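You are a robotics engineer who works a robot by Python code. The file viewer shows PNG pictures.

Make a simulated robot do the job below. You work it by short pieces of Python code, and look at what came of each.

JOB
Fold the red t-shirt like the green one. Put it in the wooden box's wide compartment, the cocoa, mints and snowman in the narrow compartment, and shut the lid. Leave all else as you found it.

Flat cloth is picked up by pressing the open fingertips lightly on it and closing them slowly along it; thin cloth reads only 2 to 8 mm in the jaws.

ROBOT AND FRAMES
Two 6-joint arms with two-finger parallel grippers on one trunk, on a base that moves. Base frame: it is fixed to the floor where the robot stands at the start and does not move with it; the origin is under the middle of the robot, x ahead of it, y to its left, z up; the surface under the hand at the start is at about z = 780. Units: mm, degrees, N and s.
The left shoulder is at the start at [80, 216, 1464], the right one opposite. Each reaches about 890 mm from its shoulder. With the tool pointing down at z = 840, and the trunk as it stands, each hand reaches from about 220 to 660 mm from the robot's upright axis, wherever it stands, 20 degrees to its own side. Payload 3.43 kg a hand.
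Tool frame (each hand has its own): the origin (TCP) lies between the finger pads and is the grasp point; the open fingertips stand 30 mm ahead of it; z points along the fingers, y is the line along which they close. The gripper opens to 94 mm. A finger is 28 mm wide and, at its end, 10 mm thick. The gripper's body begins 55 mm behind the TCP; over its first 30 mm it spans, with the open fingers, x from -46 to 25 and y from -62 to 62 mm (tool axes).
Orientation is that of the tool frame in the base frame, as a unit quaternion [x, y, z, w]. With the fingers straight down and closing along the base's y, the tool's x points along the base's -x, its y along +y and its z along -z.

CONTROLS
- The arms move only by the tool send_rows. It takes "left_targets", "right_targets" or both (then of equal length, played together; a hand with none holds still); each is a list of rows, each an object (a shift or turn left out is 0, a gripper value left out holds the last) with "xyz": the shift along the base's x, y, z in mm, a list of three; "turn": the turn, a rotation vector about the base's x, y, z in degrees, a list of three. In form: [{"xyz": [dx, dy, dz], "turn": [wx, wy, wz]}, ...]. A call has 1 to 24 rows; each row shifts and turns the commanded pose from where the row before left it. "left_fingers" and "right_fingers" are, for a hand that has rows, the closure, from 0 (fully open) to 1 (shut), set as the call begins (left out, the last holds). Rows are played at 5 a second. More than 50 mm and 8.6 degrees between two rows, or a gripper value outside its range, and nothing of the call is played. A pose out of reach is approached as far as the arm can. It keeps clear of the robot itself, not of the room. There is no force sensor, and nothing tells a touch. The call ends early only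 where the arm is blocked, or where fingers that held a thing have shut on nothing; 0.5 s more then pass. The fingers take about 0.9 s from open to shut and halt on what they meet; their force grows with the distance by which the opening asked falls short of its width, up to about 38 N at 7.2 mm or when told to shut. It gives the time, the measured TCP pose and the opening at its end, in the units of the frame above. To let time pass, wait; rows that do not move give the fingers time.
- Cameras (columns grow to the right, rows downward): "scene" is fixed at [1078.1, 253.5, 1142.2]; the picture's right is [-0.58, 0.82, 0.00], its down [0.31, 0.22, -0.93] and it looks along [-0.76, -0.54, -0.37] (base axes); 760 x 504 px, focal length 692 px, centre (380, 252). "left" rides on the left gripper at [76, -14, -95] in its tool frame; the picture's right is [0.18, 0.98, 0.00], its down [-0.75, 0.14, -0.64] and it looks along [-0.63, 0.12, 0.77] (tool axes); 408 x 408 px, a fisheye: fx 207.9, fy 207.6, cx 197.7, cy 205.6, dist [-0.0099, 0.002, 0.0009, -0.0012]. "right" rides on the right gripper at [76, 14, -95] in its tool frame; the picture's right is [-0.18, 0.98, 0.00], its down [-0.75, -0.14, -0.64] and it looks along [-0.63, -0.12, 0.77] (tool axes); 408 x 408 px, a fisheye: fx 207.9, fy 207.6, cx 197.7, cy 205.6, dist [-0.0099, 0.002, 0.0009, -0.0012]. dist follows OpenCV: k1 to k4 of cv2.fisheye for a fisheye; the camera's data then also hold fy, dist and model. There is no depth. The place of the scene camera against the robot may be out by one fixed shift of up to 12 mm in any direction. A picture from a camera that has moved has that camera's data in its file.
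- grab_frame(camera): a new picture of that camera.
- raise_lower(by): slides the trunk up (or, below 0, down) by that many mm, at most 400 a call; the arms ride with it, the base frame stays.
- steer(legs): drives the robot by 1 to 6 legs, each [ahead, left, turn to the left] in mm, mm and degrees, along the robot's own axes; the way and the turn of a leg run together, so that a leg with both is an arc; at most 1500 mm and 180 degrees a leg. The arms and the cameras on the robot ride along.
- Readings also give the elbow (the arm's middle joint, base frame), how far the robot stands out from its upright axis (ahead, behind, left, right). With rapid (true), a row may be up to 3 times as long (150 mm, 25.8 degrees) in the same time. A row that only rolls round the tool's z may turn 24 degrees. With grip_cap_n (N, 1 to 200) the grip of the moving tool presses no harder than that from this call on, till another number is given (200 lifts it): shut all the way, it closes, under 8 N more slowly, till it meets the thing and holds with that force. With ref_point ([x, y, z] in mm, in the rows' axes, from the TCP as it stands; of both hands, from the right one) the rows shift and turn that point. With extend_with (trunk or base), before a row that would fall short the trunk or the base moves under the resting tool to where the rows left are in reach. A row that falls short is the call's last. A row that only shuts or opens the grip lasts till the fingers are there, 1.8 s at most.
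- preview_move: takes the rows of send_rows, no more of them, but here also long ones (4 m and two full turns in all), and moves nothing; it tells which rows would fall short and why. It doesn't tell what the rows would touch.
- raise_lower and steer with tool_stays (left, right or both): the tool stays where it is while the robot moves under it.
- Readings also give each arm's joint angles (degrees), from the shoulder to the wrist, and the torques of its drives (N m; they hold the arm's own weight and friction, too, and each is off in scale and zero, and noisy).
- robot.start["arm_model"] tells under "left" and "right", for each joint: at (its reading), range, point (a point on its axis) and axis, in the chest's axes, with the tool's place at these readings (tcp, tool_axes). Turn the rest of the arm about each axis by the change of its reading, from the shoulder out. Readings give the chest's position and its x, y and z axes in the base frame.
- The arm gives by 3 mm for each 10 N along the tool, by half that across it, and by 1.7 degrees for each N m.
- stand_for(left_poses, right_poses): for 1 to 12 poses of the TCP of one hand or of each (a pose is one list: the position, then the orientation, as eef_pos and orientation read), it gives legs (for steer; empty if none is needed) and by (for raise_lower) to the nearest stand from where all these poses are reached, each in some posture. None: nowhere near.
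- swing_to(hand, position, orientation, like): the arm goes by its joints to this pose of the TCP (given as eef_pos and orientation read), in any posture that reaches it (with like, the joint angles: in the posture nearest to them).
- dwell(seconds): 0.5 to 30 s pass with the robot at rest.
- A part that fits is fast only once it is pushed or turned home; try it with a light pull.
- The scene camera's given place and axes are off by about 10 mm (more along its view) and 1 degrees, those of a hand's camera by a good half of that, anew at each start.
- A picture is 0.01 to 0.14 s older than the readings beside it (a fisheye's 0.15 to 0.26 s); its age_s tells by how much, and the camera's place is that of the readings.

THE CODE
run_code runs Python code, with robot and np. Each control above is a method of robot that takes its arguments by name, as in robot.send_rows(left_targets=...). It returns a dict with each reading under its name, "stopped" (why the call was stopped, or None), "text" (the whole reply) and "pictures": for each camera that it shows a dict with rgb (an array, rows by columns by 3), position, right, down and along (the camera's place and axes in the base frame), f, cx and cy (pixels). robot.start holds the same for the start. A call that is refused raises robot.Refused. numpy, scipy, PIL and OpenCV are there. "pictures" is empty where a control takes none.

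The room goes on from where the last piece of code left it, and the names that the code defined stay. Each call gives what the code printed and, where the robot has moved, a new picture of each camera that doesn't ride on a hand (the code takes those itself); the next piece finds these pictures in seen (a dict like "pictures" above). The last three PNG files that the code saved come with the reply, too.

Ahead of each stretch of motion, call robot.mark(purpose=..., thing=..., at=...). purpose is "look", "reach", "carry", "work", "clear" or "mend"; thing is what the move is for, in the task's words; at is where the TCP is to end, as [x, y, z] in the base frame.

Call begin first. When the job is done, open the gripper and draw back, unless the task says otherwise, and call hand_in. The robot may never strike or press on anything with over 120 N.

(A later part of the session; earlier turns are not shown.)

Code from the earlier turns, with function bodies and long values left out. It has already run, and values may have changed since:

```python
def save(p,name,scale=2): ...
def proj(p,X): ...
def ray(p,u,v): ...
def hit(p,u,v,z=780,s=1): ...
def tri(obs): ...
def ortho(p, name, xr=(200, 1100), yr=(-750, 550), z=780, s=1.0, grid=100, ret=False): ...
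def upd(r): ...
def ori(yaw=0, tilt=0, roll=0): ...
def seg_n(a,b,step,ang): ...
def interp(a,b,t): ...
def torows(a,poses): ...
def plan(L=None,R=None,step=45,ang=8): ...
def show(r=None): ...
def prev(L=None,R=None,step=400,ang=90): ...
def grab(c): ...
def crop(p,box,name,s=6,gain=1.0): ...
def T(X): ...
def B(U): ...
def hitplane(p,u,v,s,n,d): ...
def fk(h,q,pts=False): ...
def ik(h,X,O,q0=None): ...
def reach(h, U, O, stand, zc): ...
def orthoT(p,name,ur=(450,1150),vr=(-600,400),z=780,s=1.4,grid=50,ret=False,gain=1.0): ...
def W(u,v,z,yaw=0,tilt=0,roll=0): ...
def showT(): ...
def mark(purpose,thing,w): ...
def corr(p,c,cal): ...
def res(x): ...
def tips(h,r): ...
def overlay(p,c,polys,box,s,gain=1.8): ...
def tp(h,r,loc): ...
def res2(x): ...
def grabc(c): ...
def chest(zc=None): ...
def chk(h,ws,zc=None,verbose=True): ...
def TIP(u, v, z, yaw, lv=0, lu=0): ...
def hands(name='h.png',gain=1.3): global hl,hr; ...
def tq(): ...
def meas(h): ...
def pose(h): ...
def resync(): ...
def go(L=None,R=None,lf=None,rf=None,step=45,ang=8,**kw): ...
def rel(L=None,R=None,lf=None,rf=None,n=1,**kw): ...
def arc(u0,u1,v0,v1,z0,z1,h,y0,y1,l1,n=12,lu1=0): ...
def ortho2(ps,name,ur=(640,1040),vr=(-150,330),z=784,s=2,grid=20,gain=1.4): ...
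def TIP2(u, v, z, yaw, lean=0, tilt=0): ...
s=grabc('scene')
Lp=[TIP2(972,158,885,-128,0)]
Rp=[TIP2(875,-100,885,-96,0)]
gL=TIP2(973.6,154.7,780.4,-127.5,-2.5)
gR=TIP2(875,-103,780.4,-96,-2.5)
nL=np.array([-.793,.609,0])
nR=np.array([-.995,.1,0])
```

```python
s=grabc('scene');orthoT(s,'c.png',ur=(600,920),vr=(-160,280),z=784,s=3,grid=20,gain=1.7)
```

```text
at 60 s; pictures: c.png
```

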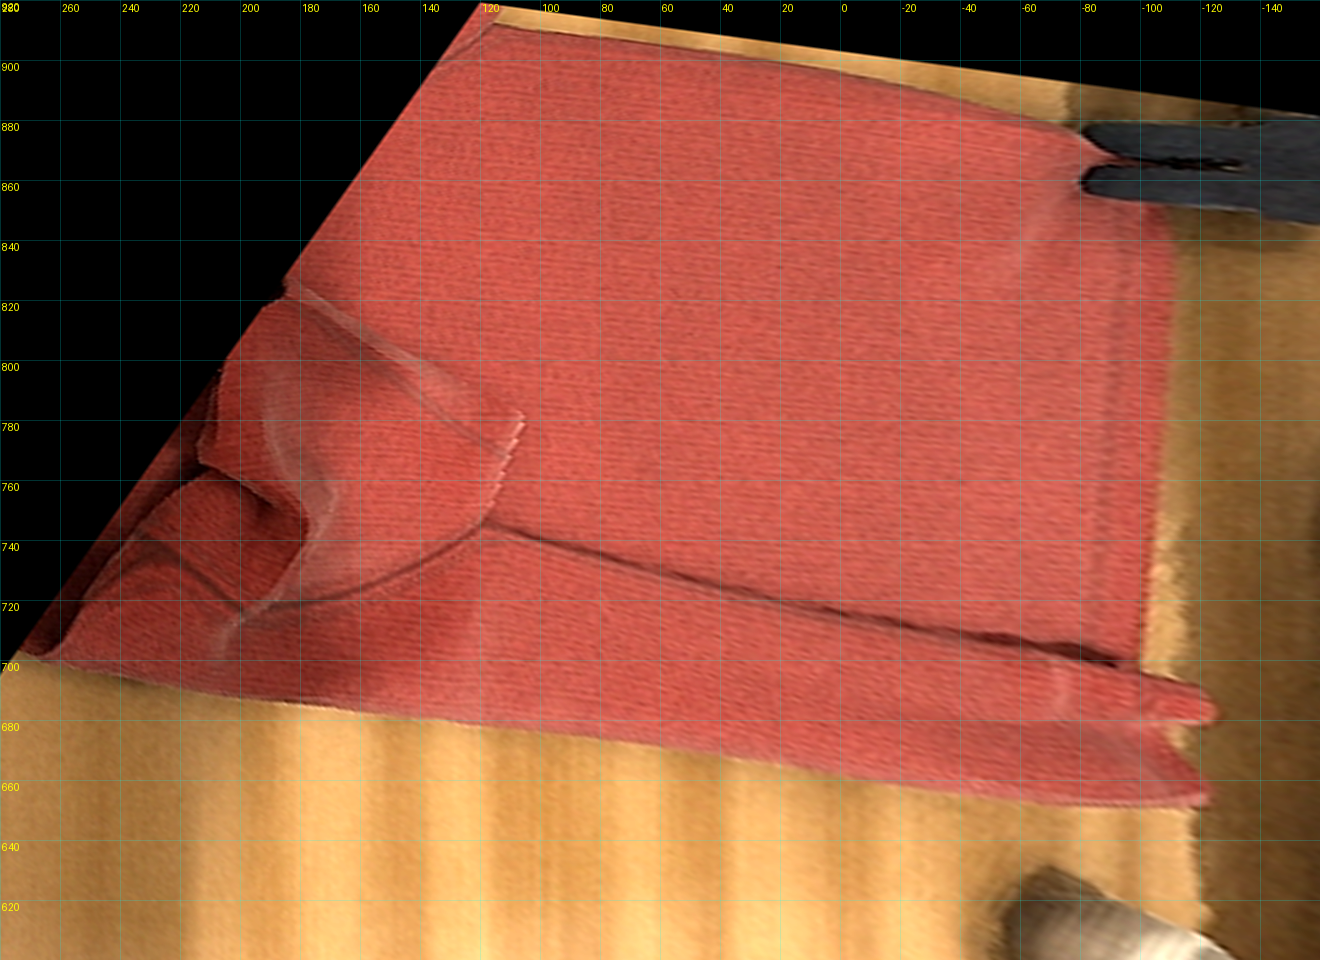

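```python
Lp=[TIP(950,163,800,-125,0),TIP(905,168,840,-113,-8),TIP(849,173,888,-96,-18),TIP(795,179,846,-78,-28),TIP(741,184,803,-64,-35)]
Rp=[TIP(857,-101,791,-96,0),TIP(838,-99,807,-96,-8),TIP(816,-97,824,-96,-18),TIP(797,-95,809,-96,-27),TIP(779,-93,795,-96,-35)]
print(chk('left',Lp),chk('right',Rp))
mark('work','red t-shirt',Lp[-1])
go(L=Lp,R=Rp,step=[12,20,20,20,20]); showT()
hands(); s=grabc('scene'); ortho2([hl,hr],'o.png',ur=(600,960),z=785)
orthoT(s,'c.png',ur=(600,920),vr=(-160,280),z=785,s=3,grid=20,gain=1.7)
```

```text
left [950. 163. 830.] q [ -10.4   42.1    0.    53.3    0.   -95.4 -115.4] err 0.0 elb [ 634.9  216.3 1042.1] wr [ 950.1  163.1 1035. ]
left [900.8 168.  869.7] q [ -11.3   28.4    0.    84.1   -1.5 -104.7 -103. ] err 0.0 elb [570.  224.  985.2] wr [ 872.4  168.1 1072.7]
left [839.7 173.  916.5] q [ -13.    17.     0.   109.9   -3.9 -109.2  -85.7] err 0.0 elb [506.5 231.4 950.4] wr [ 776.5  173.1 1111.5]
left [780.9 179.  872.5] q [-15.4  -0.4   0.  121.   -6.8 -93.4 -65.5] err 0.0 elb [402.  252.5 923.5] wr [ 684.7  179.1 1053.5]
left [723.8 184.  827.6] q [-18.8 -15.7   0.  124.6 -10.5 -75.6 -46.5] err 0.0 elb [309.2 280.5 927.2] wr [606.2 184.1 995.5]
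right [ 857. -101.  821.] q [  -7.3   22.6    0.    84.8    0.  -107.5  104.1] err 0.0 elb [ 546.2 -145.5  965.9] wr [ 857.1 -101.1 1026. ]
right [833.8 -99.  836.7] q [  -8.5   15.2    0.    98.4   -1.3 -105.7  104.9] err 0.0 elb [ 503.7 -148.7  946.2] wr [ 805.4  -99.1 1039.7]
right [806.7 -97.  852.5] q [ -10.4    6.6    0.   111.5   -3.5 -100.4  106. ] err 0.0 elb [ 451.6 -154.8  930.4] wr [ 743.5  -97.1 1047.5]
right [783.4 -95.  835.7] q [-12.5  -2.7   0.  116.8  -6.  -87.8 108.2] err 0.0 elb [ 393.7 -165.4  922.3] wr [ 690.4  -95.1 1018.4]
right [761.8 -93.  819.6] q [-15.1 -11.    0.  119.2  -9.4 -74.5 111.7] err 0.0 elb [ 343.1 -178.9  923.2] wr [644.3 -93.1 987.5]
[0. 0. 0. 0. 0.] [0. 0. 0. 0. 0.]
t 64.7 stopped None trunk [-618.0, 222.0]
left [723.5 184.8 827.6] ytr [-68.3  14.7  32.3] w 2.7 q [-18.6 -16.    0.  124.9 -10.3 -75.2 -46.5] elb [308.2 280.7 927. ]
right [760.6 -92.7 819.5] ytr [-95.   -3.7  35.1] w 2.4 q [-15.2 -11.4   0.  119.5  -9.4 -74.1 112. ] elb [ 341.6 -179.8  923. ]
at 65 s; pictures: scene, h.png, o.png, c.png
```

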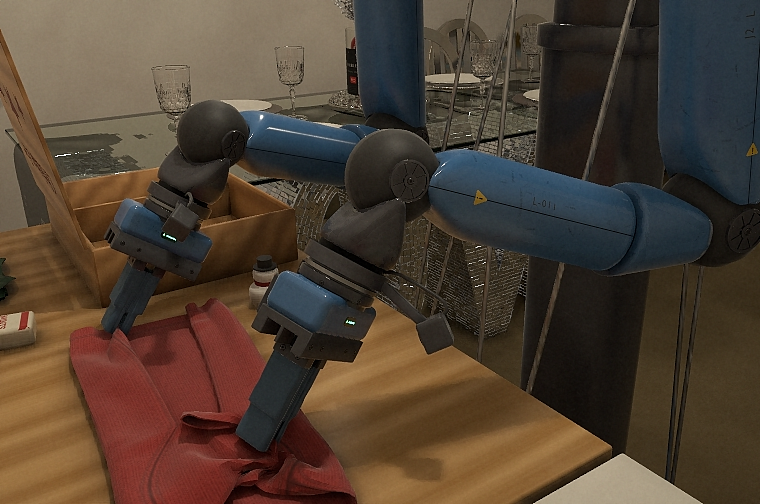

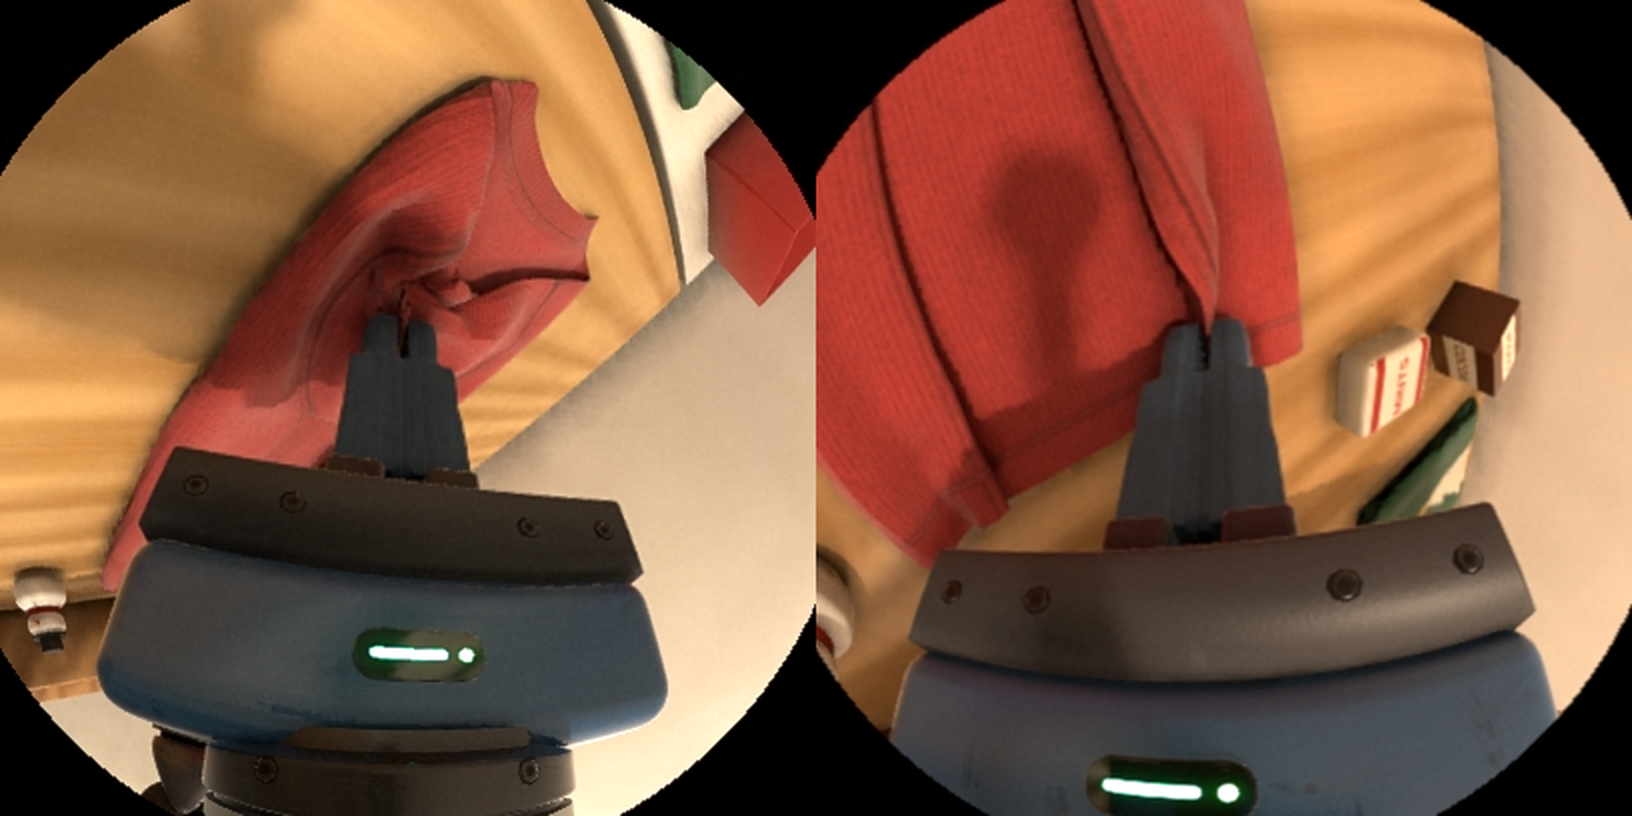

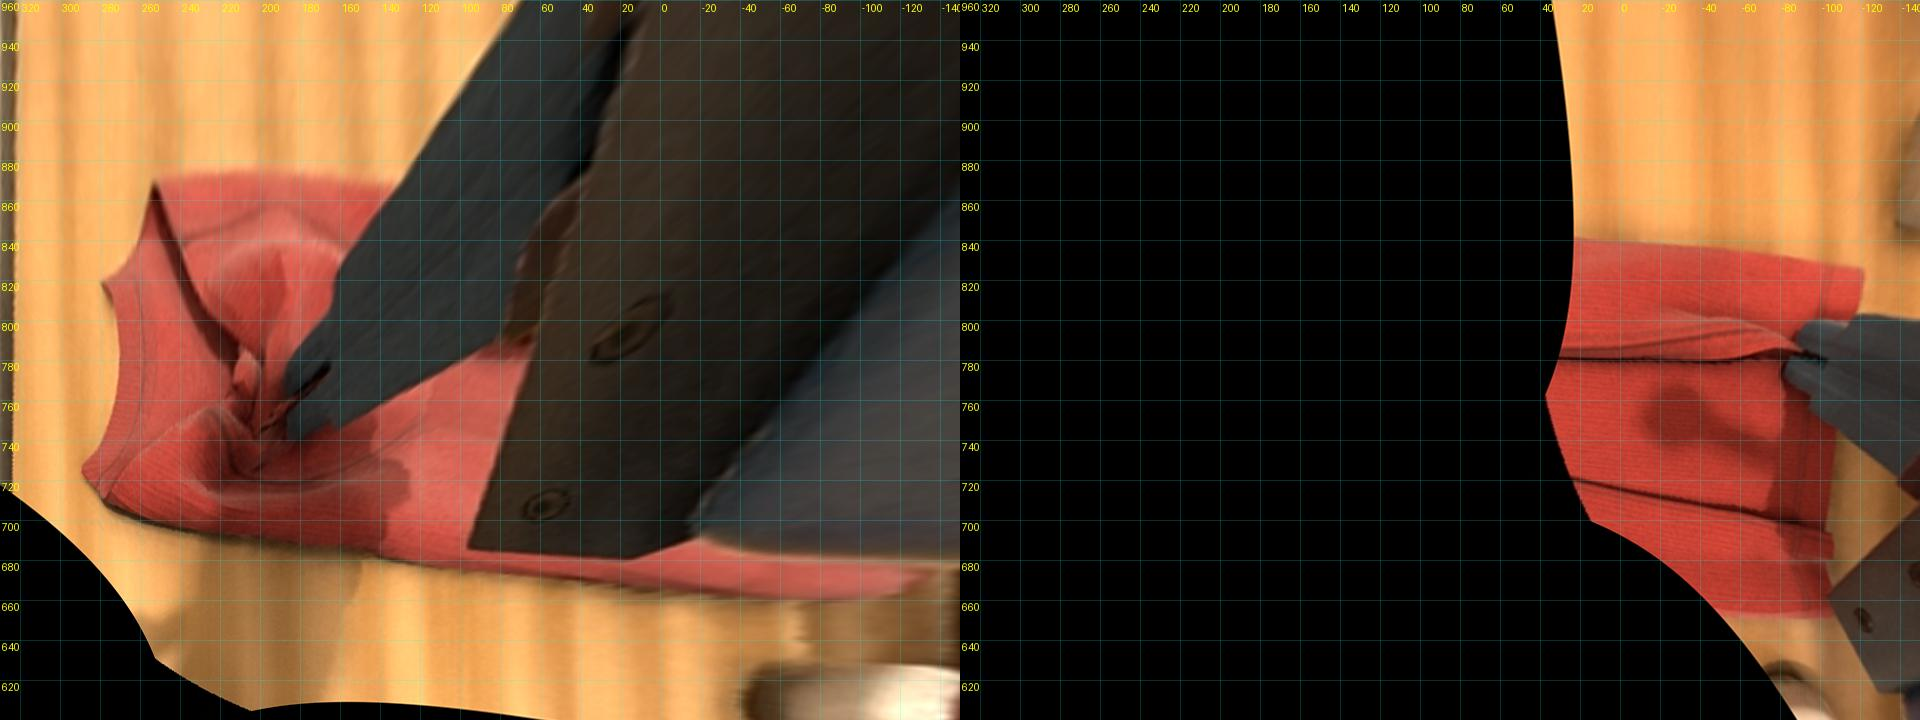

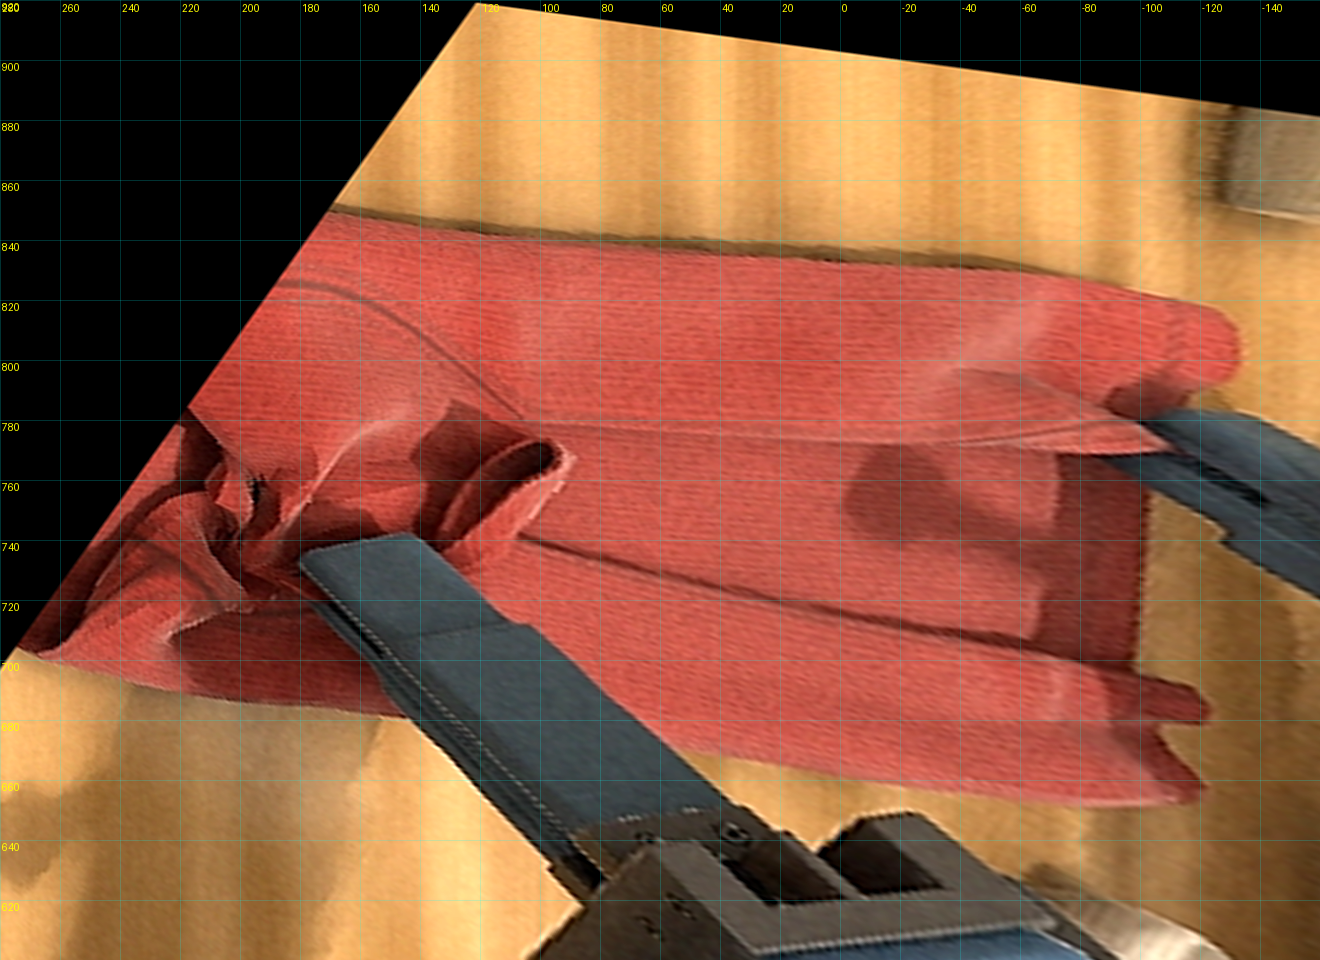

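```python
go(L=[TIP(737,182,804,-64,-35)],R=[TIP(770,-92,794,-96,-35)],step=5)
Lp=[TIP(735,182,807,-64,-35),TIP(722,180,825,-64,-33),TIP(715,180,880,-75,-22)]
Rp=[TIP(768,-92,797,-96,-35),TIP(754,-90,815,-96,-33),TIP(745,-70,875,-96,-22)]
print(chk('left',Lp,None,False),chk('right',Rp,None,False))
mark('clear','red t-shirt',Lp[-1])
go(L=Lp,R=Rp,lf=0.75,rf=0.75,step=[1.9,12,30]); showT()
hands(); s=grabc('scene'); ortho2([hl,hr],'o.png',ur=(600,960),z=786)
orthoT(s,'c.png',ur=(600,920),vr=(-160,280),z=786,s=3,grid=20,gain=1.7)
```

```text
[0. 0. 0.] [0. 0. 0.]
t 67.7 stopped None trunk [-618.0, 222.0]
left [703.4 180.6 907.8] ytr [-75.7   5.8  21.6] w 23.5 q [ -18.2   -5.5    0.   135.5   -6.9 -108.5  -60.7] elb [371.3 260.5 922. ]
right [733.  -70.1 902.5] ytr [-95.7  -2.5  22. ] w 23.5 q [ -18.6   -1.6    0.   130.3   -7.4 -107.6  112.1] elb [ 400.7 -160.9  923. ]
at 68 s; pictures: scene, h.png, o.png, c.png
```

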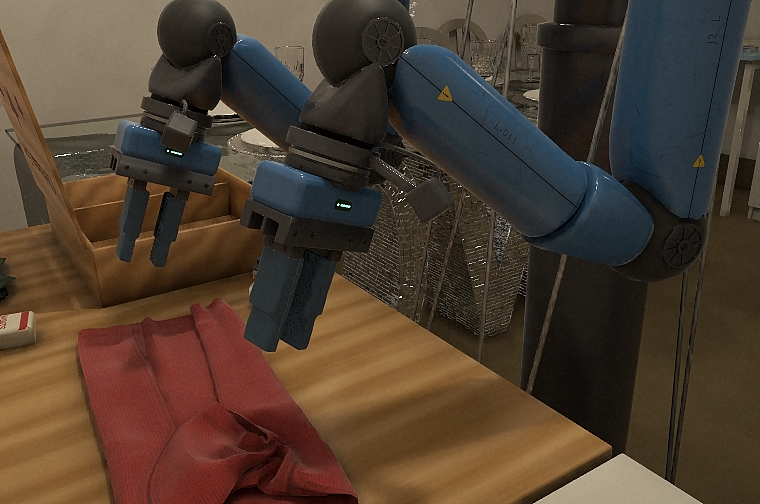

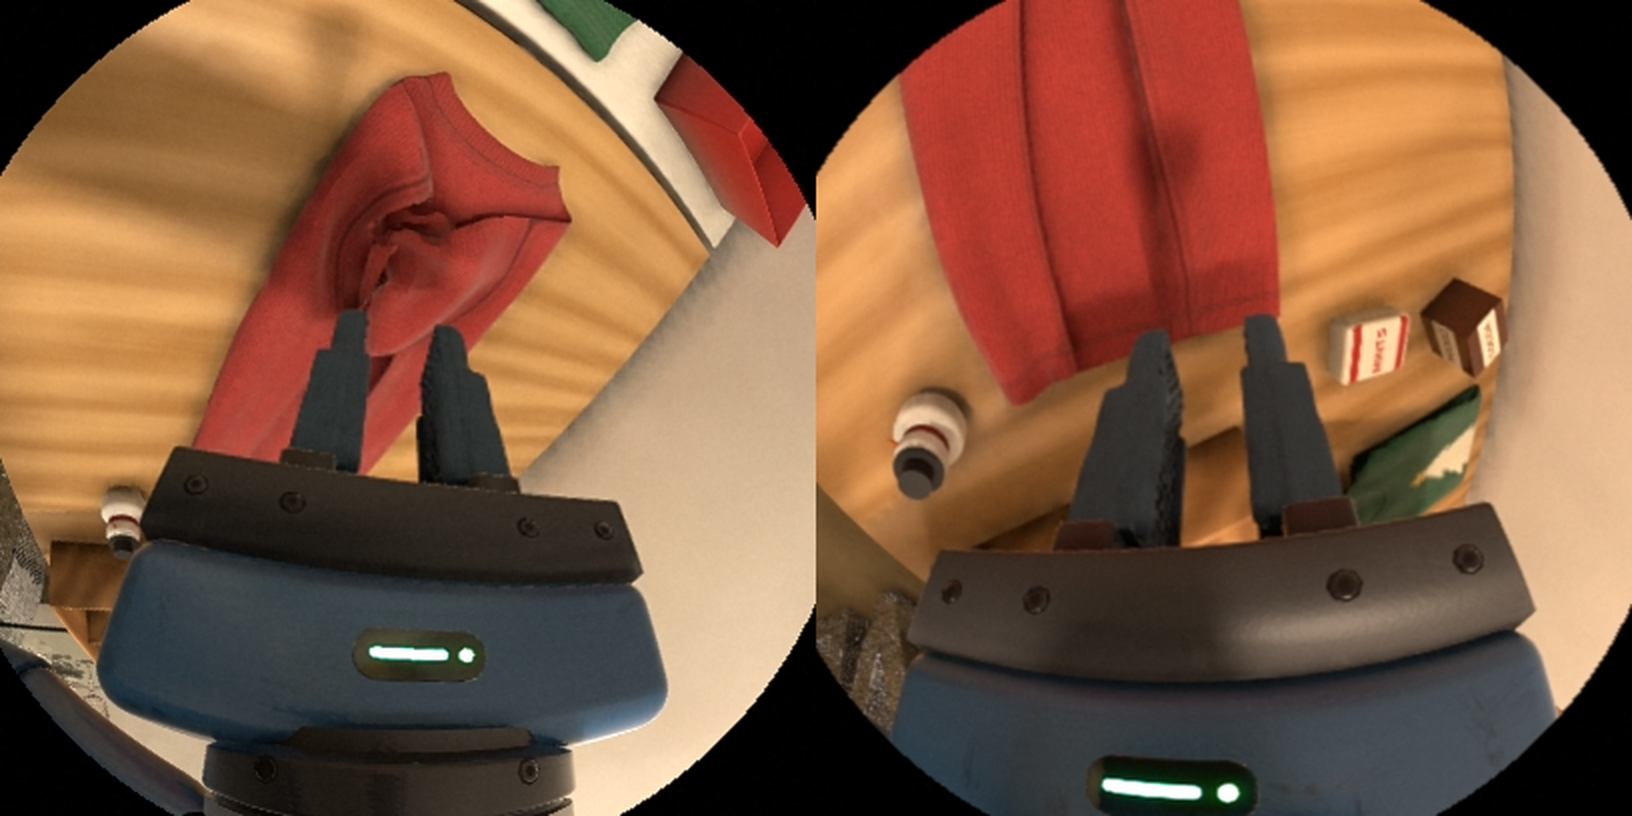

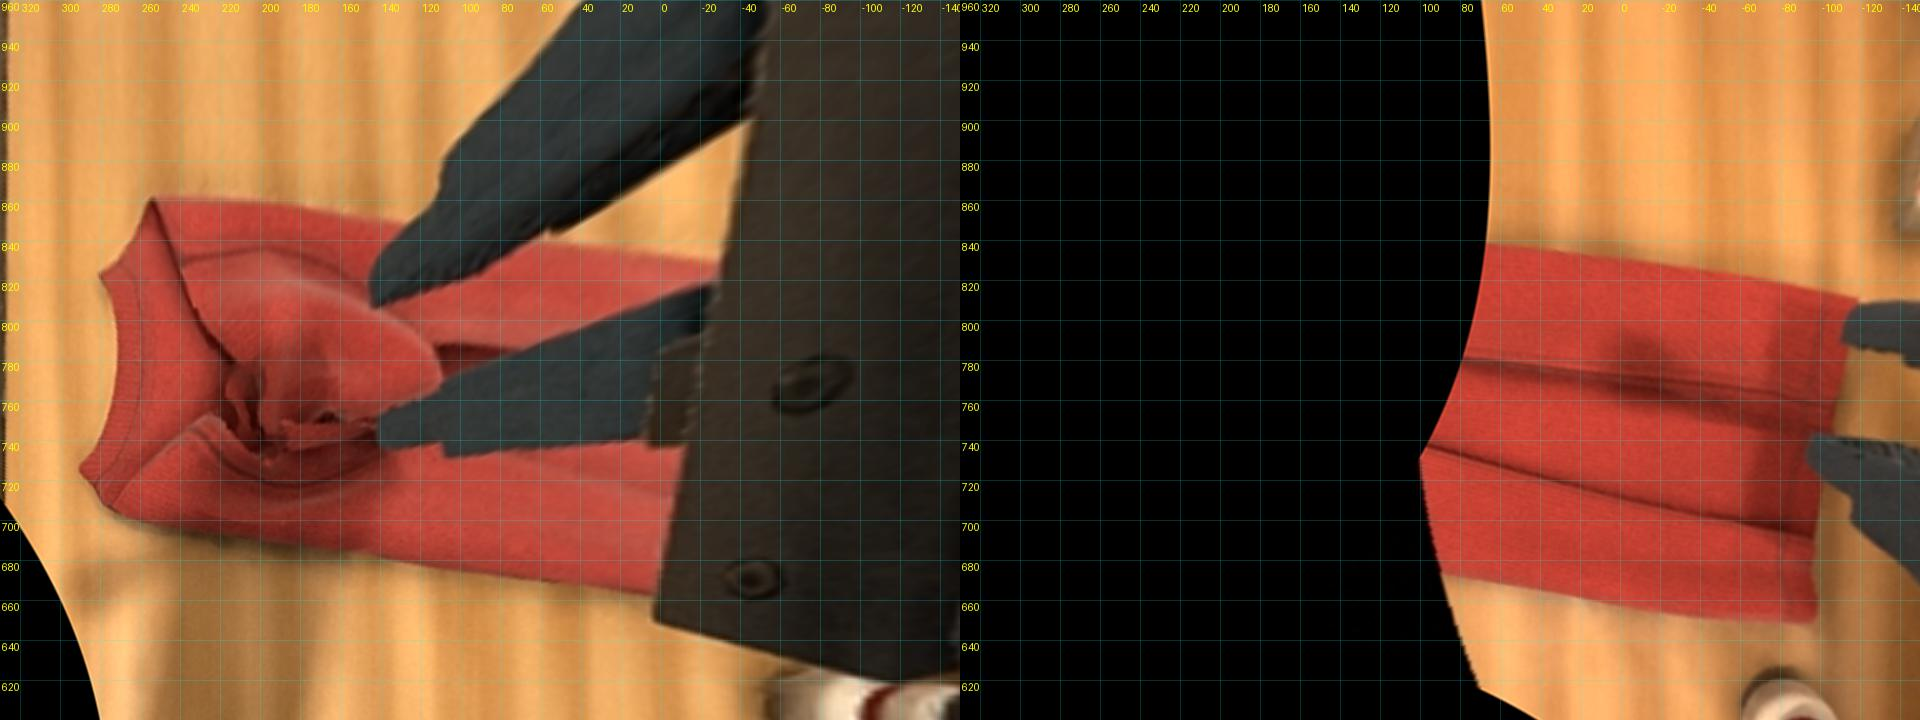

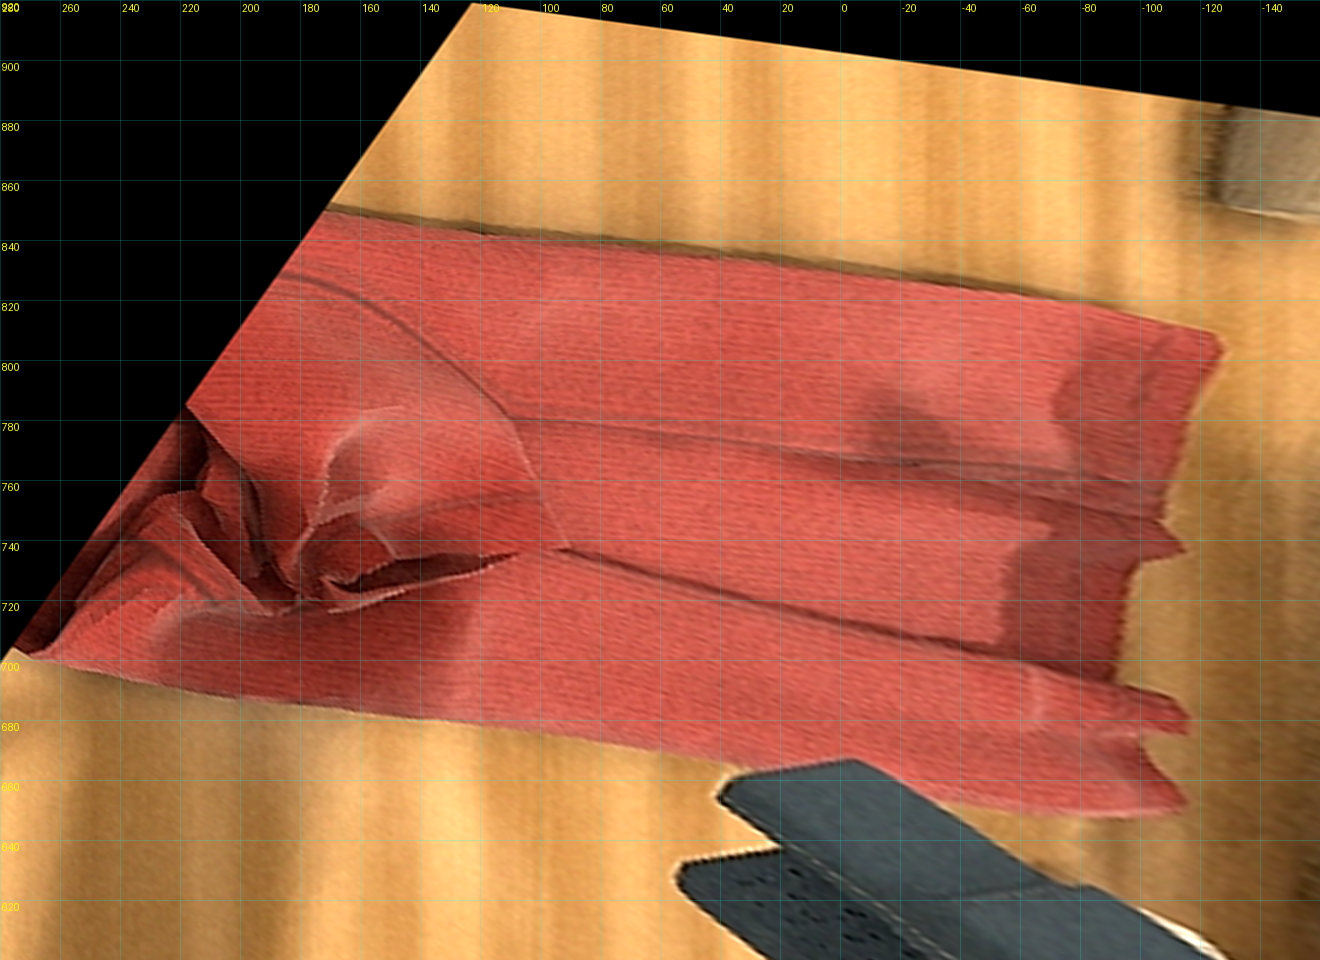

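```python
crop(s,(120,380,370,504),'a.png',6,2.0); crop(hl,(130,20,310,200),'b.png',6,1.7)
```

```text
at 68 s; pictures: a.png, b.png
```

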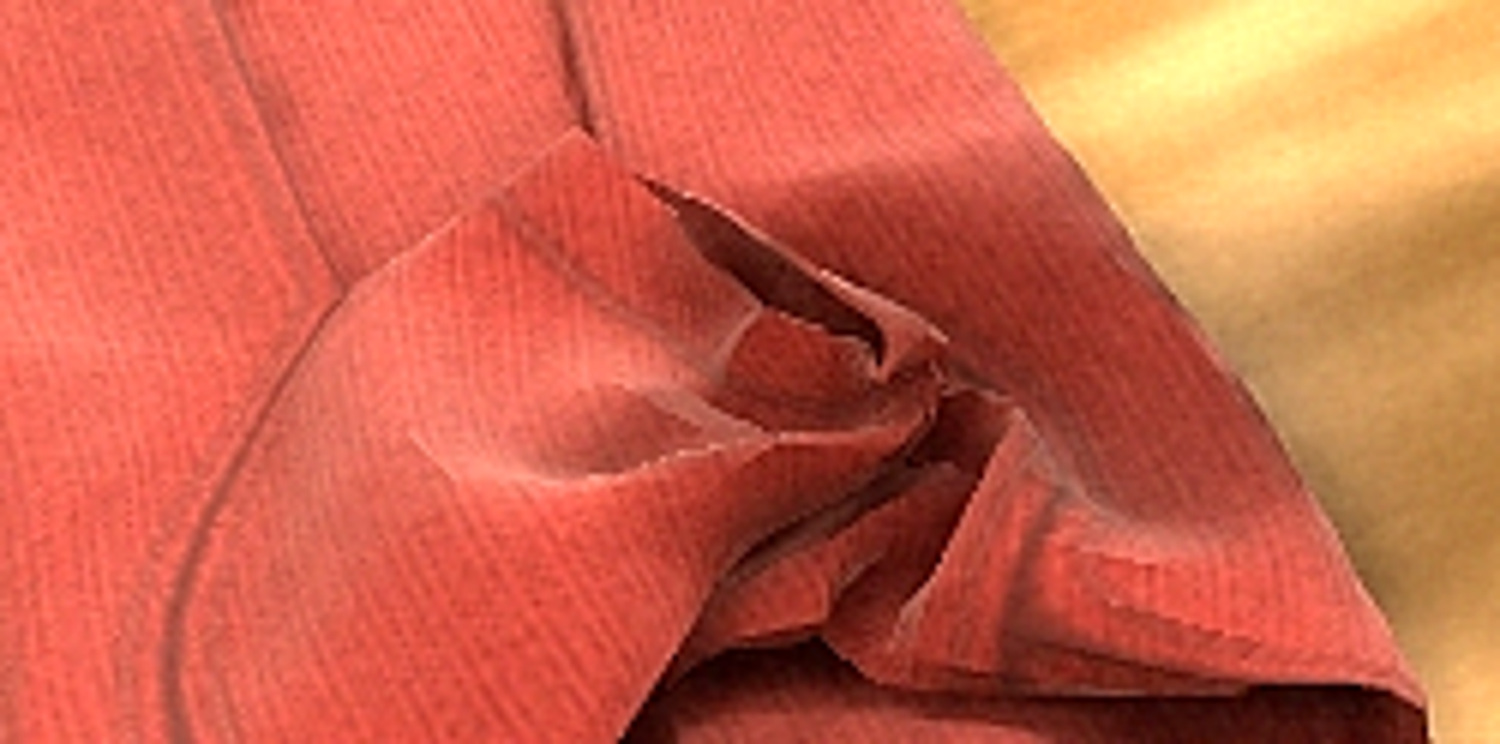

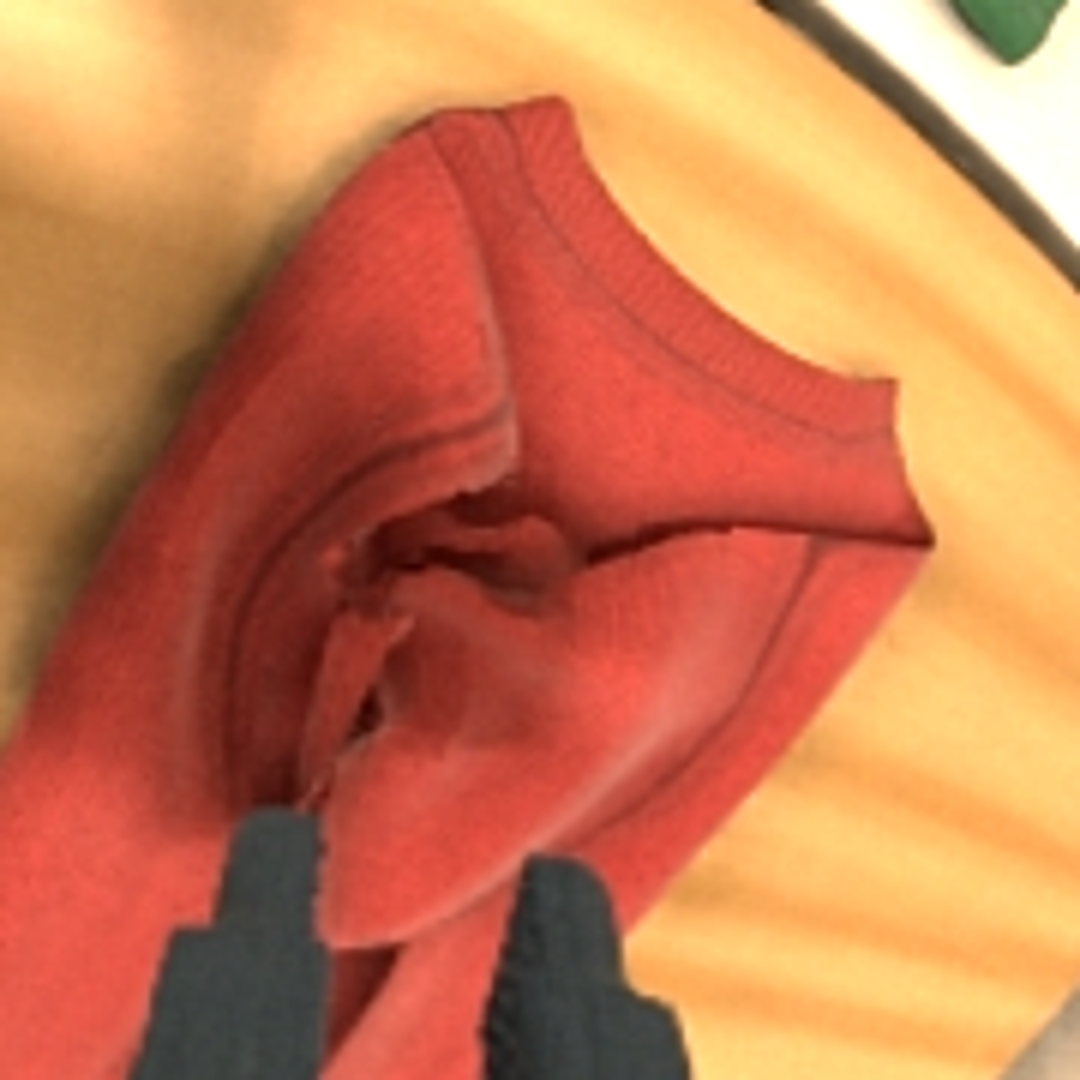

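```python
def tri2(a,b):
    X,e=tri([(s,120+a[0]/6-.5,380+a[1]/6-.5,1),(hl,130+b[0]/6-.5,20+b[1]/6-.5,1)]);return T(X),e
print('corner',tri2((580,130),(325,940)))
print('tip',tri2((945,342),(335,615)),tri2((882,378),(412,620)))
print('near sleeve bend',tri2((880,680),(515,465)))
print('shoulder fold',tri2((1425,708),(430,120)))
for nm,q in [('colN',(562,97)),('colF',(897,378)),('shF',(935,545)),('shN',(430,120))]: print(nm,T(hit(hl,130+q[0]/6-.5,20+q[1]/6-.5,z=782)))
```

```text
corner (array([750.5, 128.6, 811.5]), [0.1, 0.1])
tip (array([725.9, 191.1, 802.7]), [0.2, 0.2]) (array([737.8, 195.9, 805.6]), [0.8, 0.8])
near sleeve bend (array([753.8, 225.4, 784.9]), [0.3, 0.3])
shoulder fold (array([705.1, 275.6, 791.4]), [0.2, 0.2])
colN [727.4 291.7 782. ]
colF [826.2 281.7 782. ]
shF [865.6 254.5 782. ]
shN [708.7 276.6 782. ]
at 68 s; pictures: none, as the robot has not moved
```

```python
C0=np.array([752,92.]); ph0=82.8
def R2(d): c,s_=np.cos(np.radians(d)),np.sin(np.radians(d)); return np.array([[c,-s_],[s_,c]])
from scipy.interpolate import PchipInterpolator
tt=[0,.12,.3,.6,1]; cu=PchipInterpolator(tt,[752,762,765,760,750]); cv=PchipInterpolator(tt,[92,110,118,117,105]); ph=PchipInterpolator(tt,[0,-3,-16,-42,-73])
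def mv(P_,t): return np.array([cu(t),cv(t)])+R2(ph(t))@(np.array(P_,float)-C0)
ts=np.linspace(0,1,21)[1:]
hem=[np.array([648,-97])+(np.array([811,-118])-np.array([648,-97]))*k for k in np.linspace(0,1,9)]
print('snow clr',[round(min(np.linalg.norm(mv(p,t)-[603,-80]) for p in hem)-21) for t in ts])
print('max v',max(mv(p,t)[1] for t in ts for p in [(727,292),(826,282),(866,254),(706,276)]))
yL0,yR0=-20,-10
PL,PR=(773,250),(724,-68)
sL=[TIP(*mv(PL,t),779.6,yL0+ph(t)) for t in ts]; sR=[TIP(*mv(PR,t),780.6,yR0+ph(t)) for t in ts]
print(chk('left',sL,1340,False),chk('right',sR,1340,False)); chk('left',sL[-1:],1340);chk('right',sR[-1:],1340)
print([np.round(mv(p,1)) for p in [(706,276),(865.6,254.5),(648,-97),(811,-118)]])
```

```text
snow clr [27, 26, 22, 18, 19, 25, 29, 32, 33, 32, 30, 26, 21, 14, 9, 11, 20, 31, 43, 55]
max v 318.07053428943766
[0. 0. 0. 0. 0. 0. 0. 0. 0. 0. 0. 0. 0. 0. 0. 0. 0. 0. 0. 0.] [0. 0. 0. 0. 0. 0. 0. 0. 0. 0. 0. 0. 0. 0. 0. 0. 0. 0. 0. 0.]
left [907.2 131.1 809.6] q [-14.4  35.    0.   52.6   0.  -87.6 -79.4] err 0.0 elb [ 600.4  205.4 1064.8] wr [ 907.3  131.2 1014.6]
right [588.8  85.  810.6] q [ -49.1   -3.4    0.   107.1    0.  -103.7  133. ] err 0.0 elb [ 384.8 -157.9  976.2] wr [ 588.9   85.  1015.6]
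[array([913., 203.]), array([939.,  44.]), array([539., 149.]), array([566., -13.])]
at 68 s; pictures: none, as the robot has not moved
```

```python
cv=PchipInterpolator(tt,[92,110,120,128,108]); cu=PchipInterpolator(tt,[752,762,766,764,750])
print('snow clr',[round(min(np.linalg.norm(mv(p,t)-[603,-80]) for p in hem)-21) for t in ts])
sL=[TIP(*mv(PL,t),779.6,yL0+ph(t)) for t in ts]; sR=[TIP(*mv(PR,t),780.6,yR0+ph(t)) for t in ts]
mark('reach','red t-shirt',TIP(*PL,780,yL0))
upd(robot.raise_lower(by=54)); resync()
go(L=[TIP(765,243,840,yL0-10,-3),TIP(*PL,792,yL0),TIP(*PL,779.6,yL0)],R=[TIP(724,-68,840,yR0-15,-3),TIP(*PR,792,yR0),TIP(*PR,780.6,yR0)],lf=1.0,rf=1.0,step=[45,22,6]); showT(); tq()
hands()
```

```text
snow clr [27, 26, 23, 19, 20, 27, 33, 37, 40, 41, 40, 37, 31, 24, 20, 21, 28, 37, 47, 58]
t 72.4 stopped None trunk [-672.0, 168.0]
left [773.9 249.9 811.6] ytr [-19.6  -0.1   0.2] w 0.0 q [  -2.5    8.     0.    93.9   -0.2 -102.   -17.9] elb [456.1 259.2 987. ]
right [724.4 -68.6 812.5] ytr [-9.8  0.1  0.1] w 0.0 q [ -15.3    1.4    0.   102.1    0.1 -103.3   25.9] elb [ 418.6 -157.4  979. ]
{'left': [0.39, 7.15, 0.02, 5.21, 0.04, 0.25, 0.01], 'right': [-0.18, 7.4, 1.08, 5.21, -0.02, 0.13, -0.21]}
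at 73 s; pictures: scene, h.png
```

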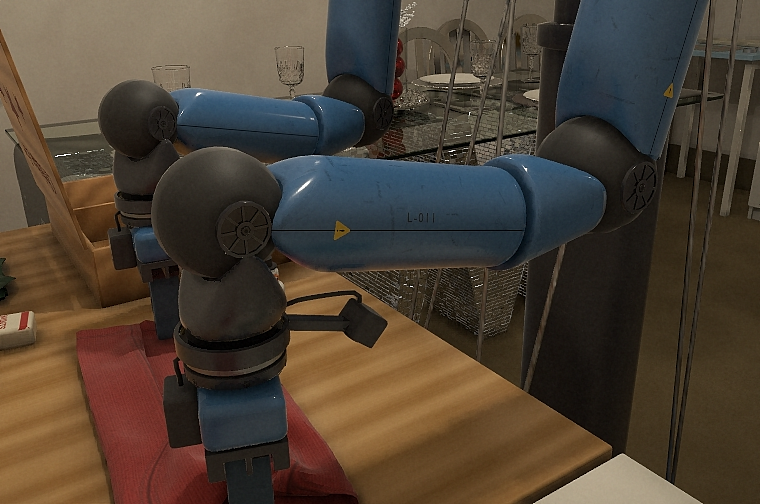

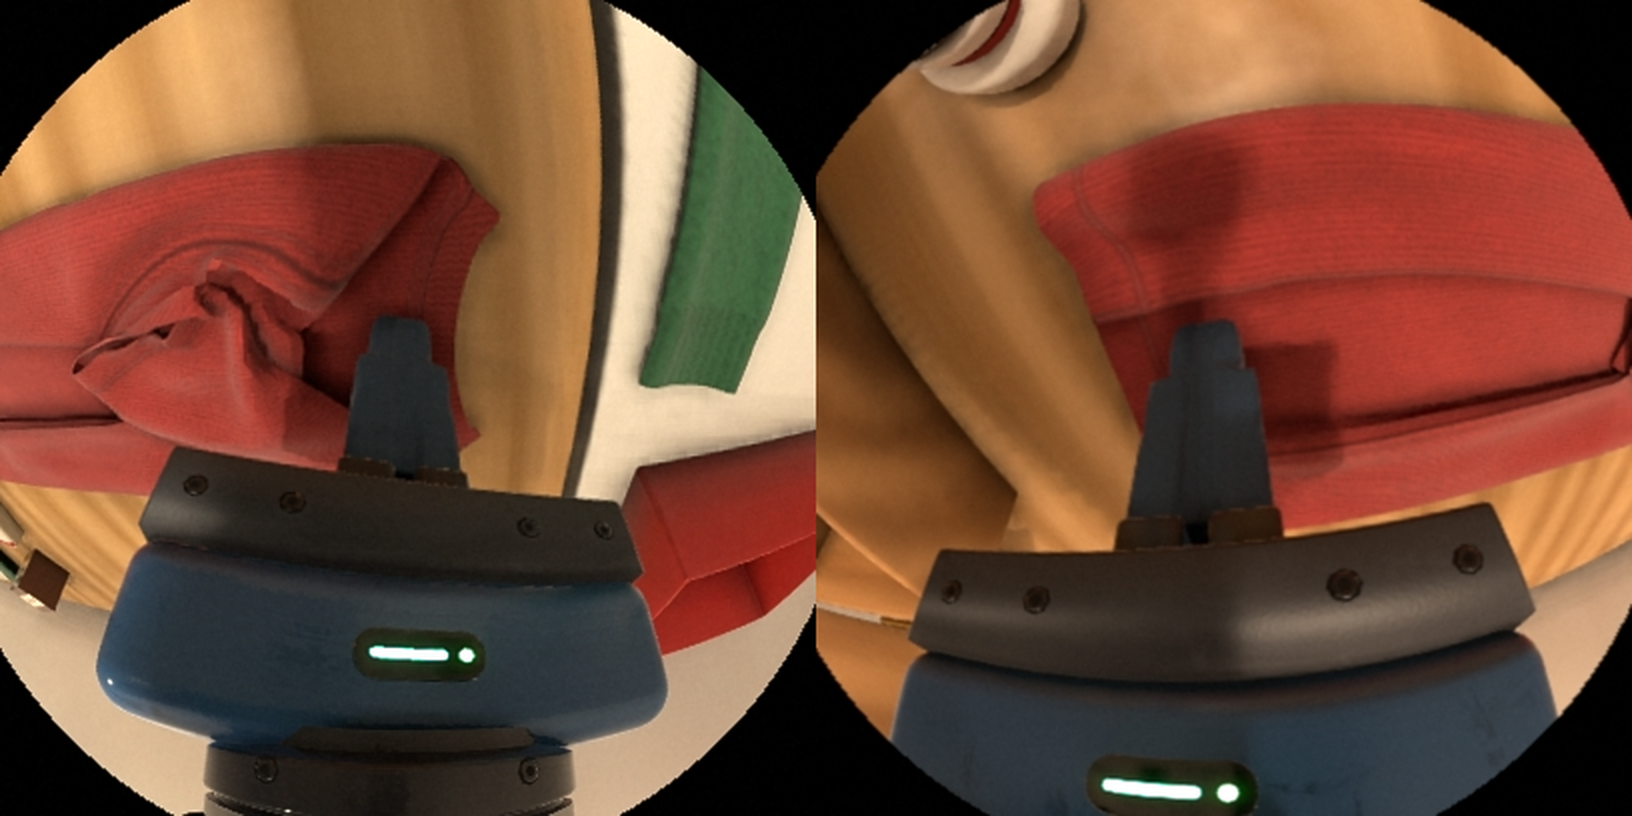

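```python
mark('work','red t-shirt',sL[-1])
go(L=sL[:9],R=sR[:9]); showT()
hands()
```

```text
t 74.7 stopped None trunk [-672.0, 168.0]
left [860.8 253.4 811.4] ytr [-48.7  -0.1   0.2] w 0.0 q [ -1.8  22.4   0.   73.7  -0.2 -96.  -47.7] elb [ 541.   257.8 1020. ]
right [663.8  -1.9 812.7] ytr [-38.6   0.4  -0. ] w 0.0 q [ -29.7   -3.1    0.   107.2   -0.5 -104.    69. ] elb [ 390.3 -161.5  977. ]
at 75 s; pictures: scene, h.png
```

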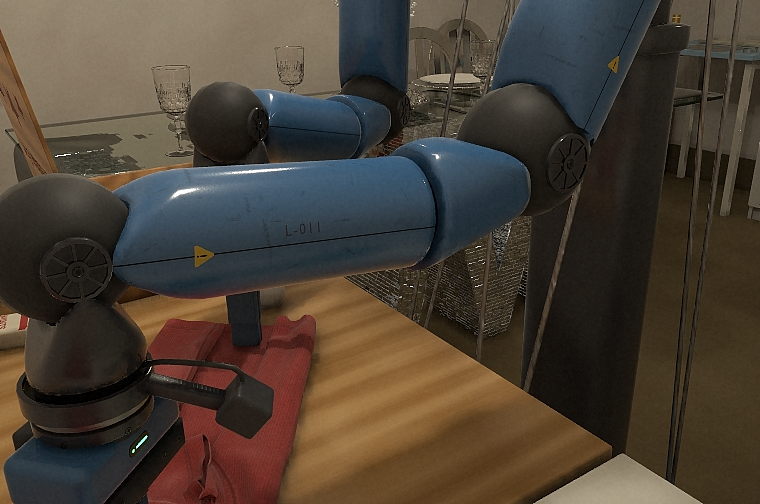

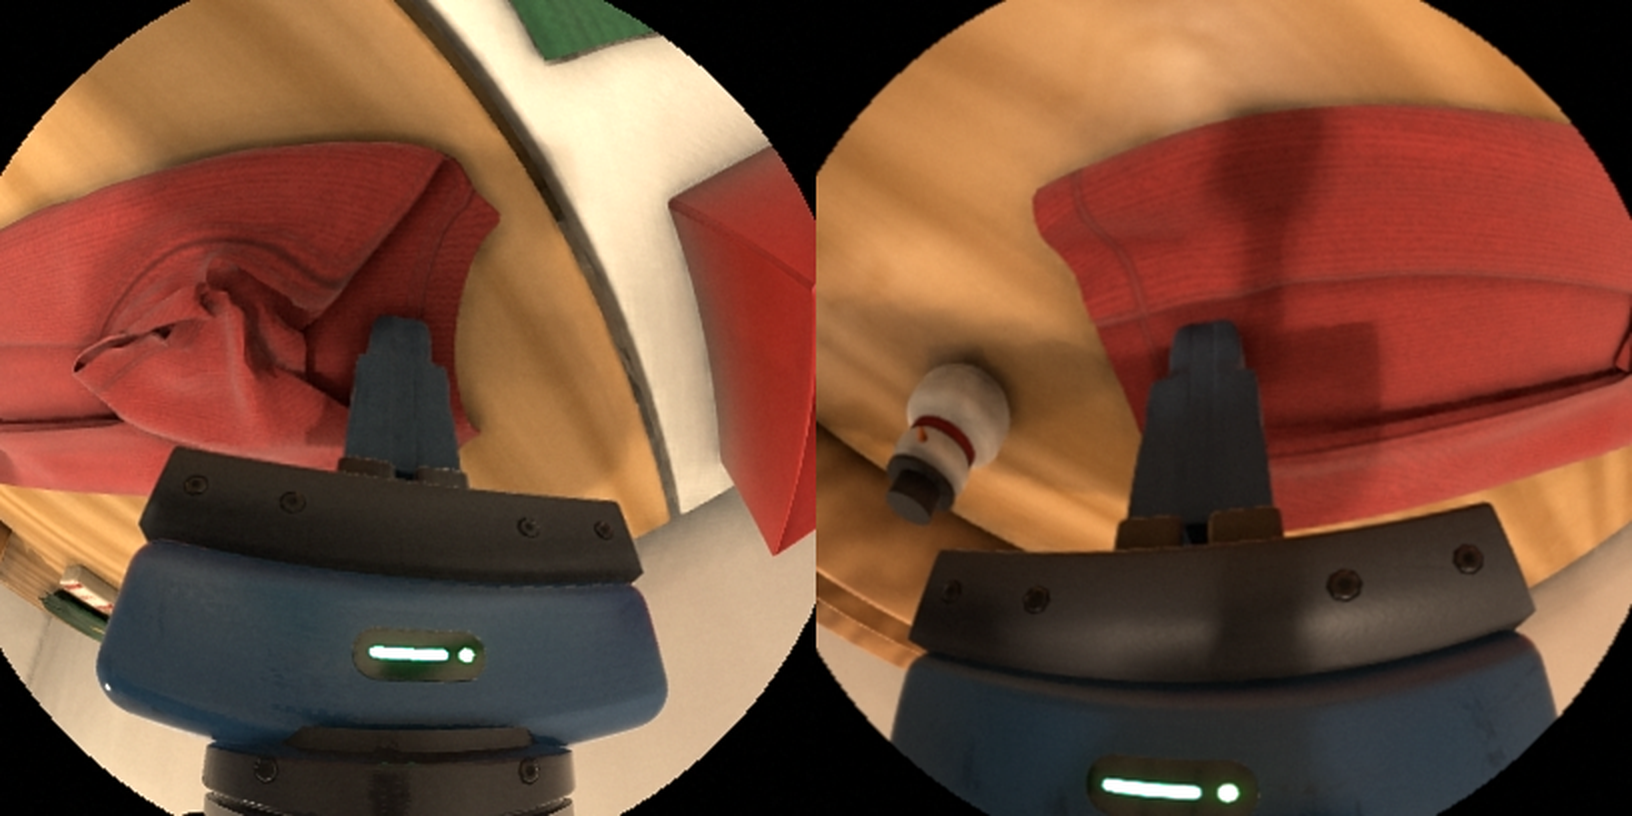

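```python
go(L=sL[9:],R=sR[9:]); showT()
hands(); s=grabc('scene'); ortho2([hl,hr],'o.png',ur=(490,1000),vr=(-100,300),z=784,s=2.2)
```

```text
t 78.0 stopped None trunk [-672.0, 168.0]
left [908.6 134.  811.4] ytr [-92.6  -0.4   0.2] w 0.0 q [-14.2  35.    0.   52.9  -0.4 -87.8 -79.2] elb [ 600.7  206.5 1065. ]
right [588.9  86.6 812.6] ytr [-82.5  -0.    0.3] w 0.0 q [ -49.5   -3.2    0.   107.2   -0.2 -103.8  132.8] elb [ 385.4 -157.   977. ]
at 78 s; pictures: scene, h.png, o.png
```

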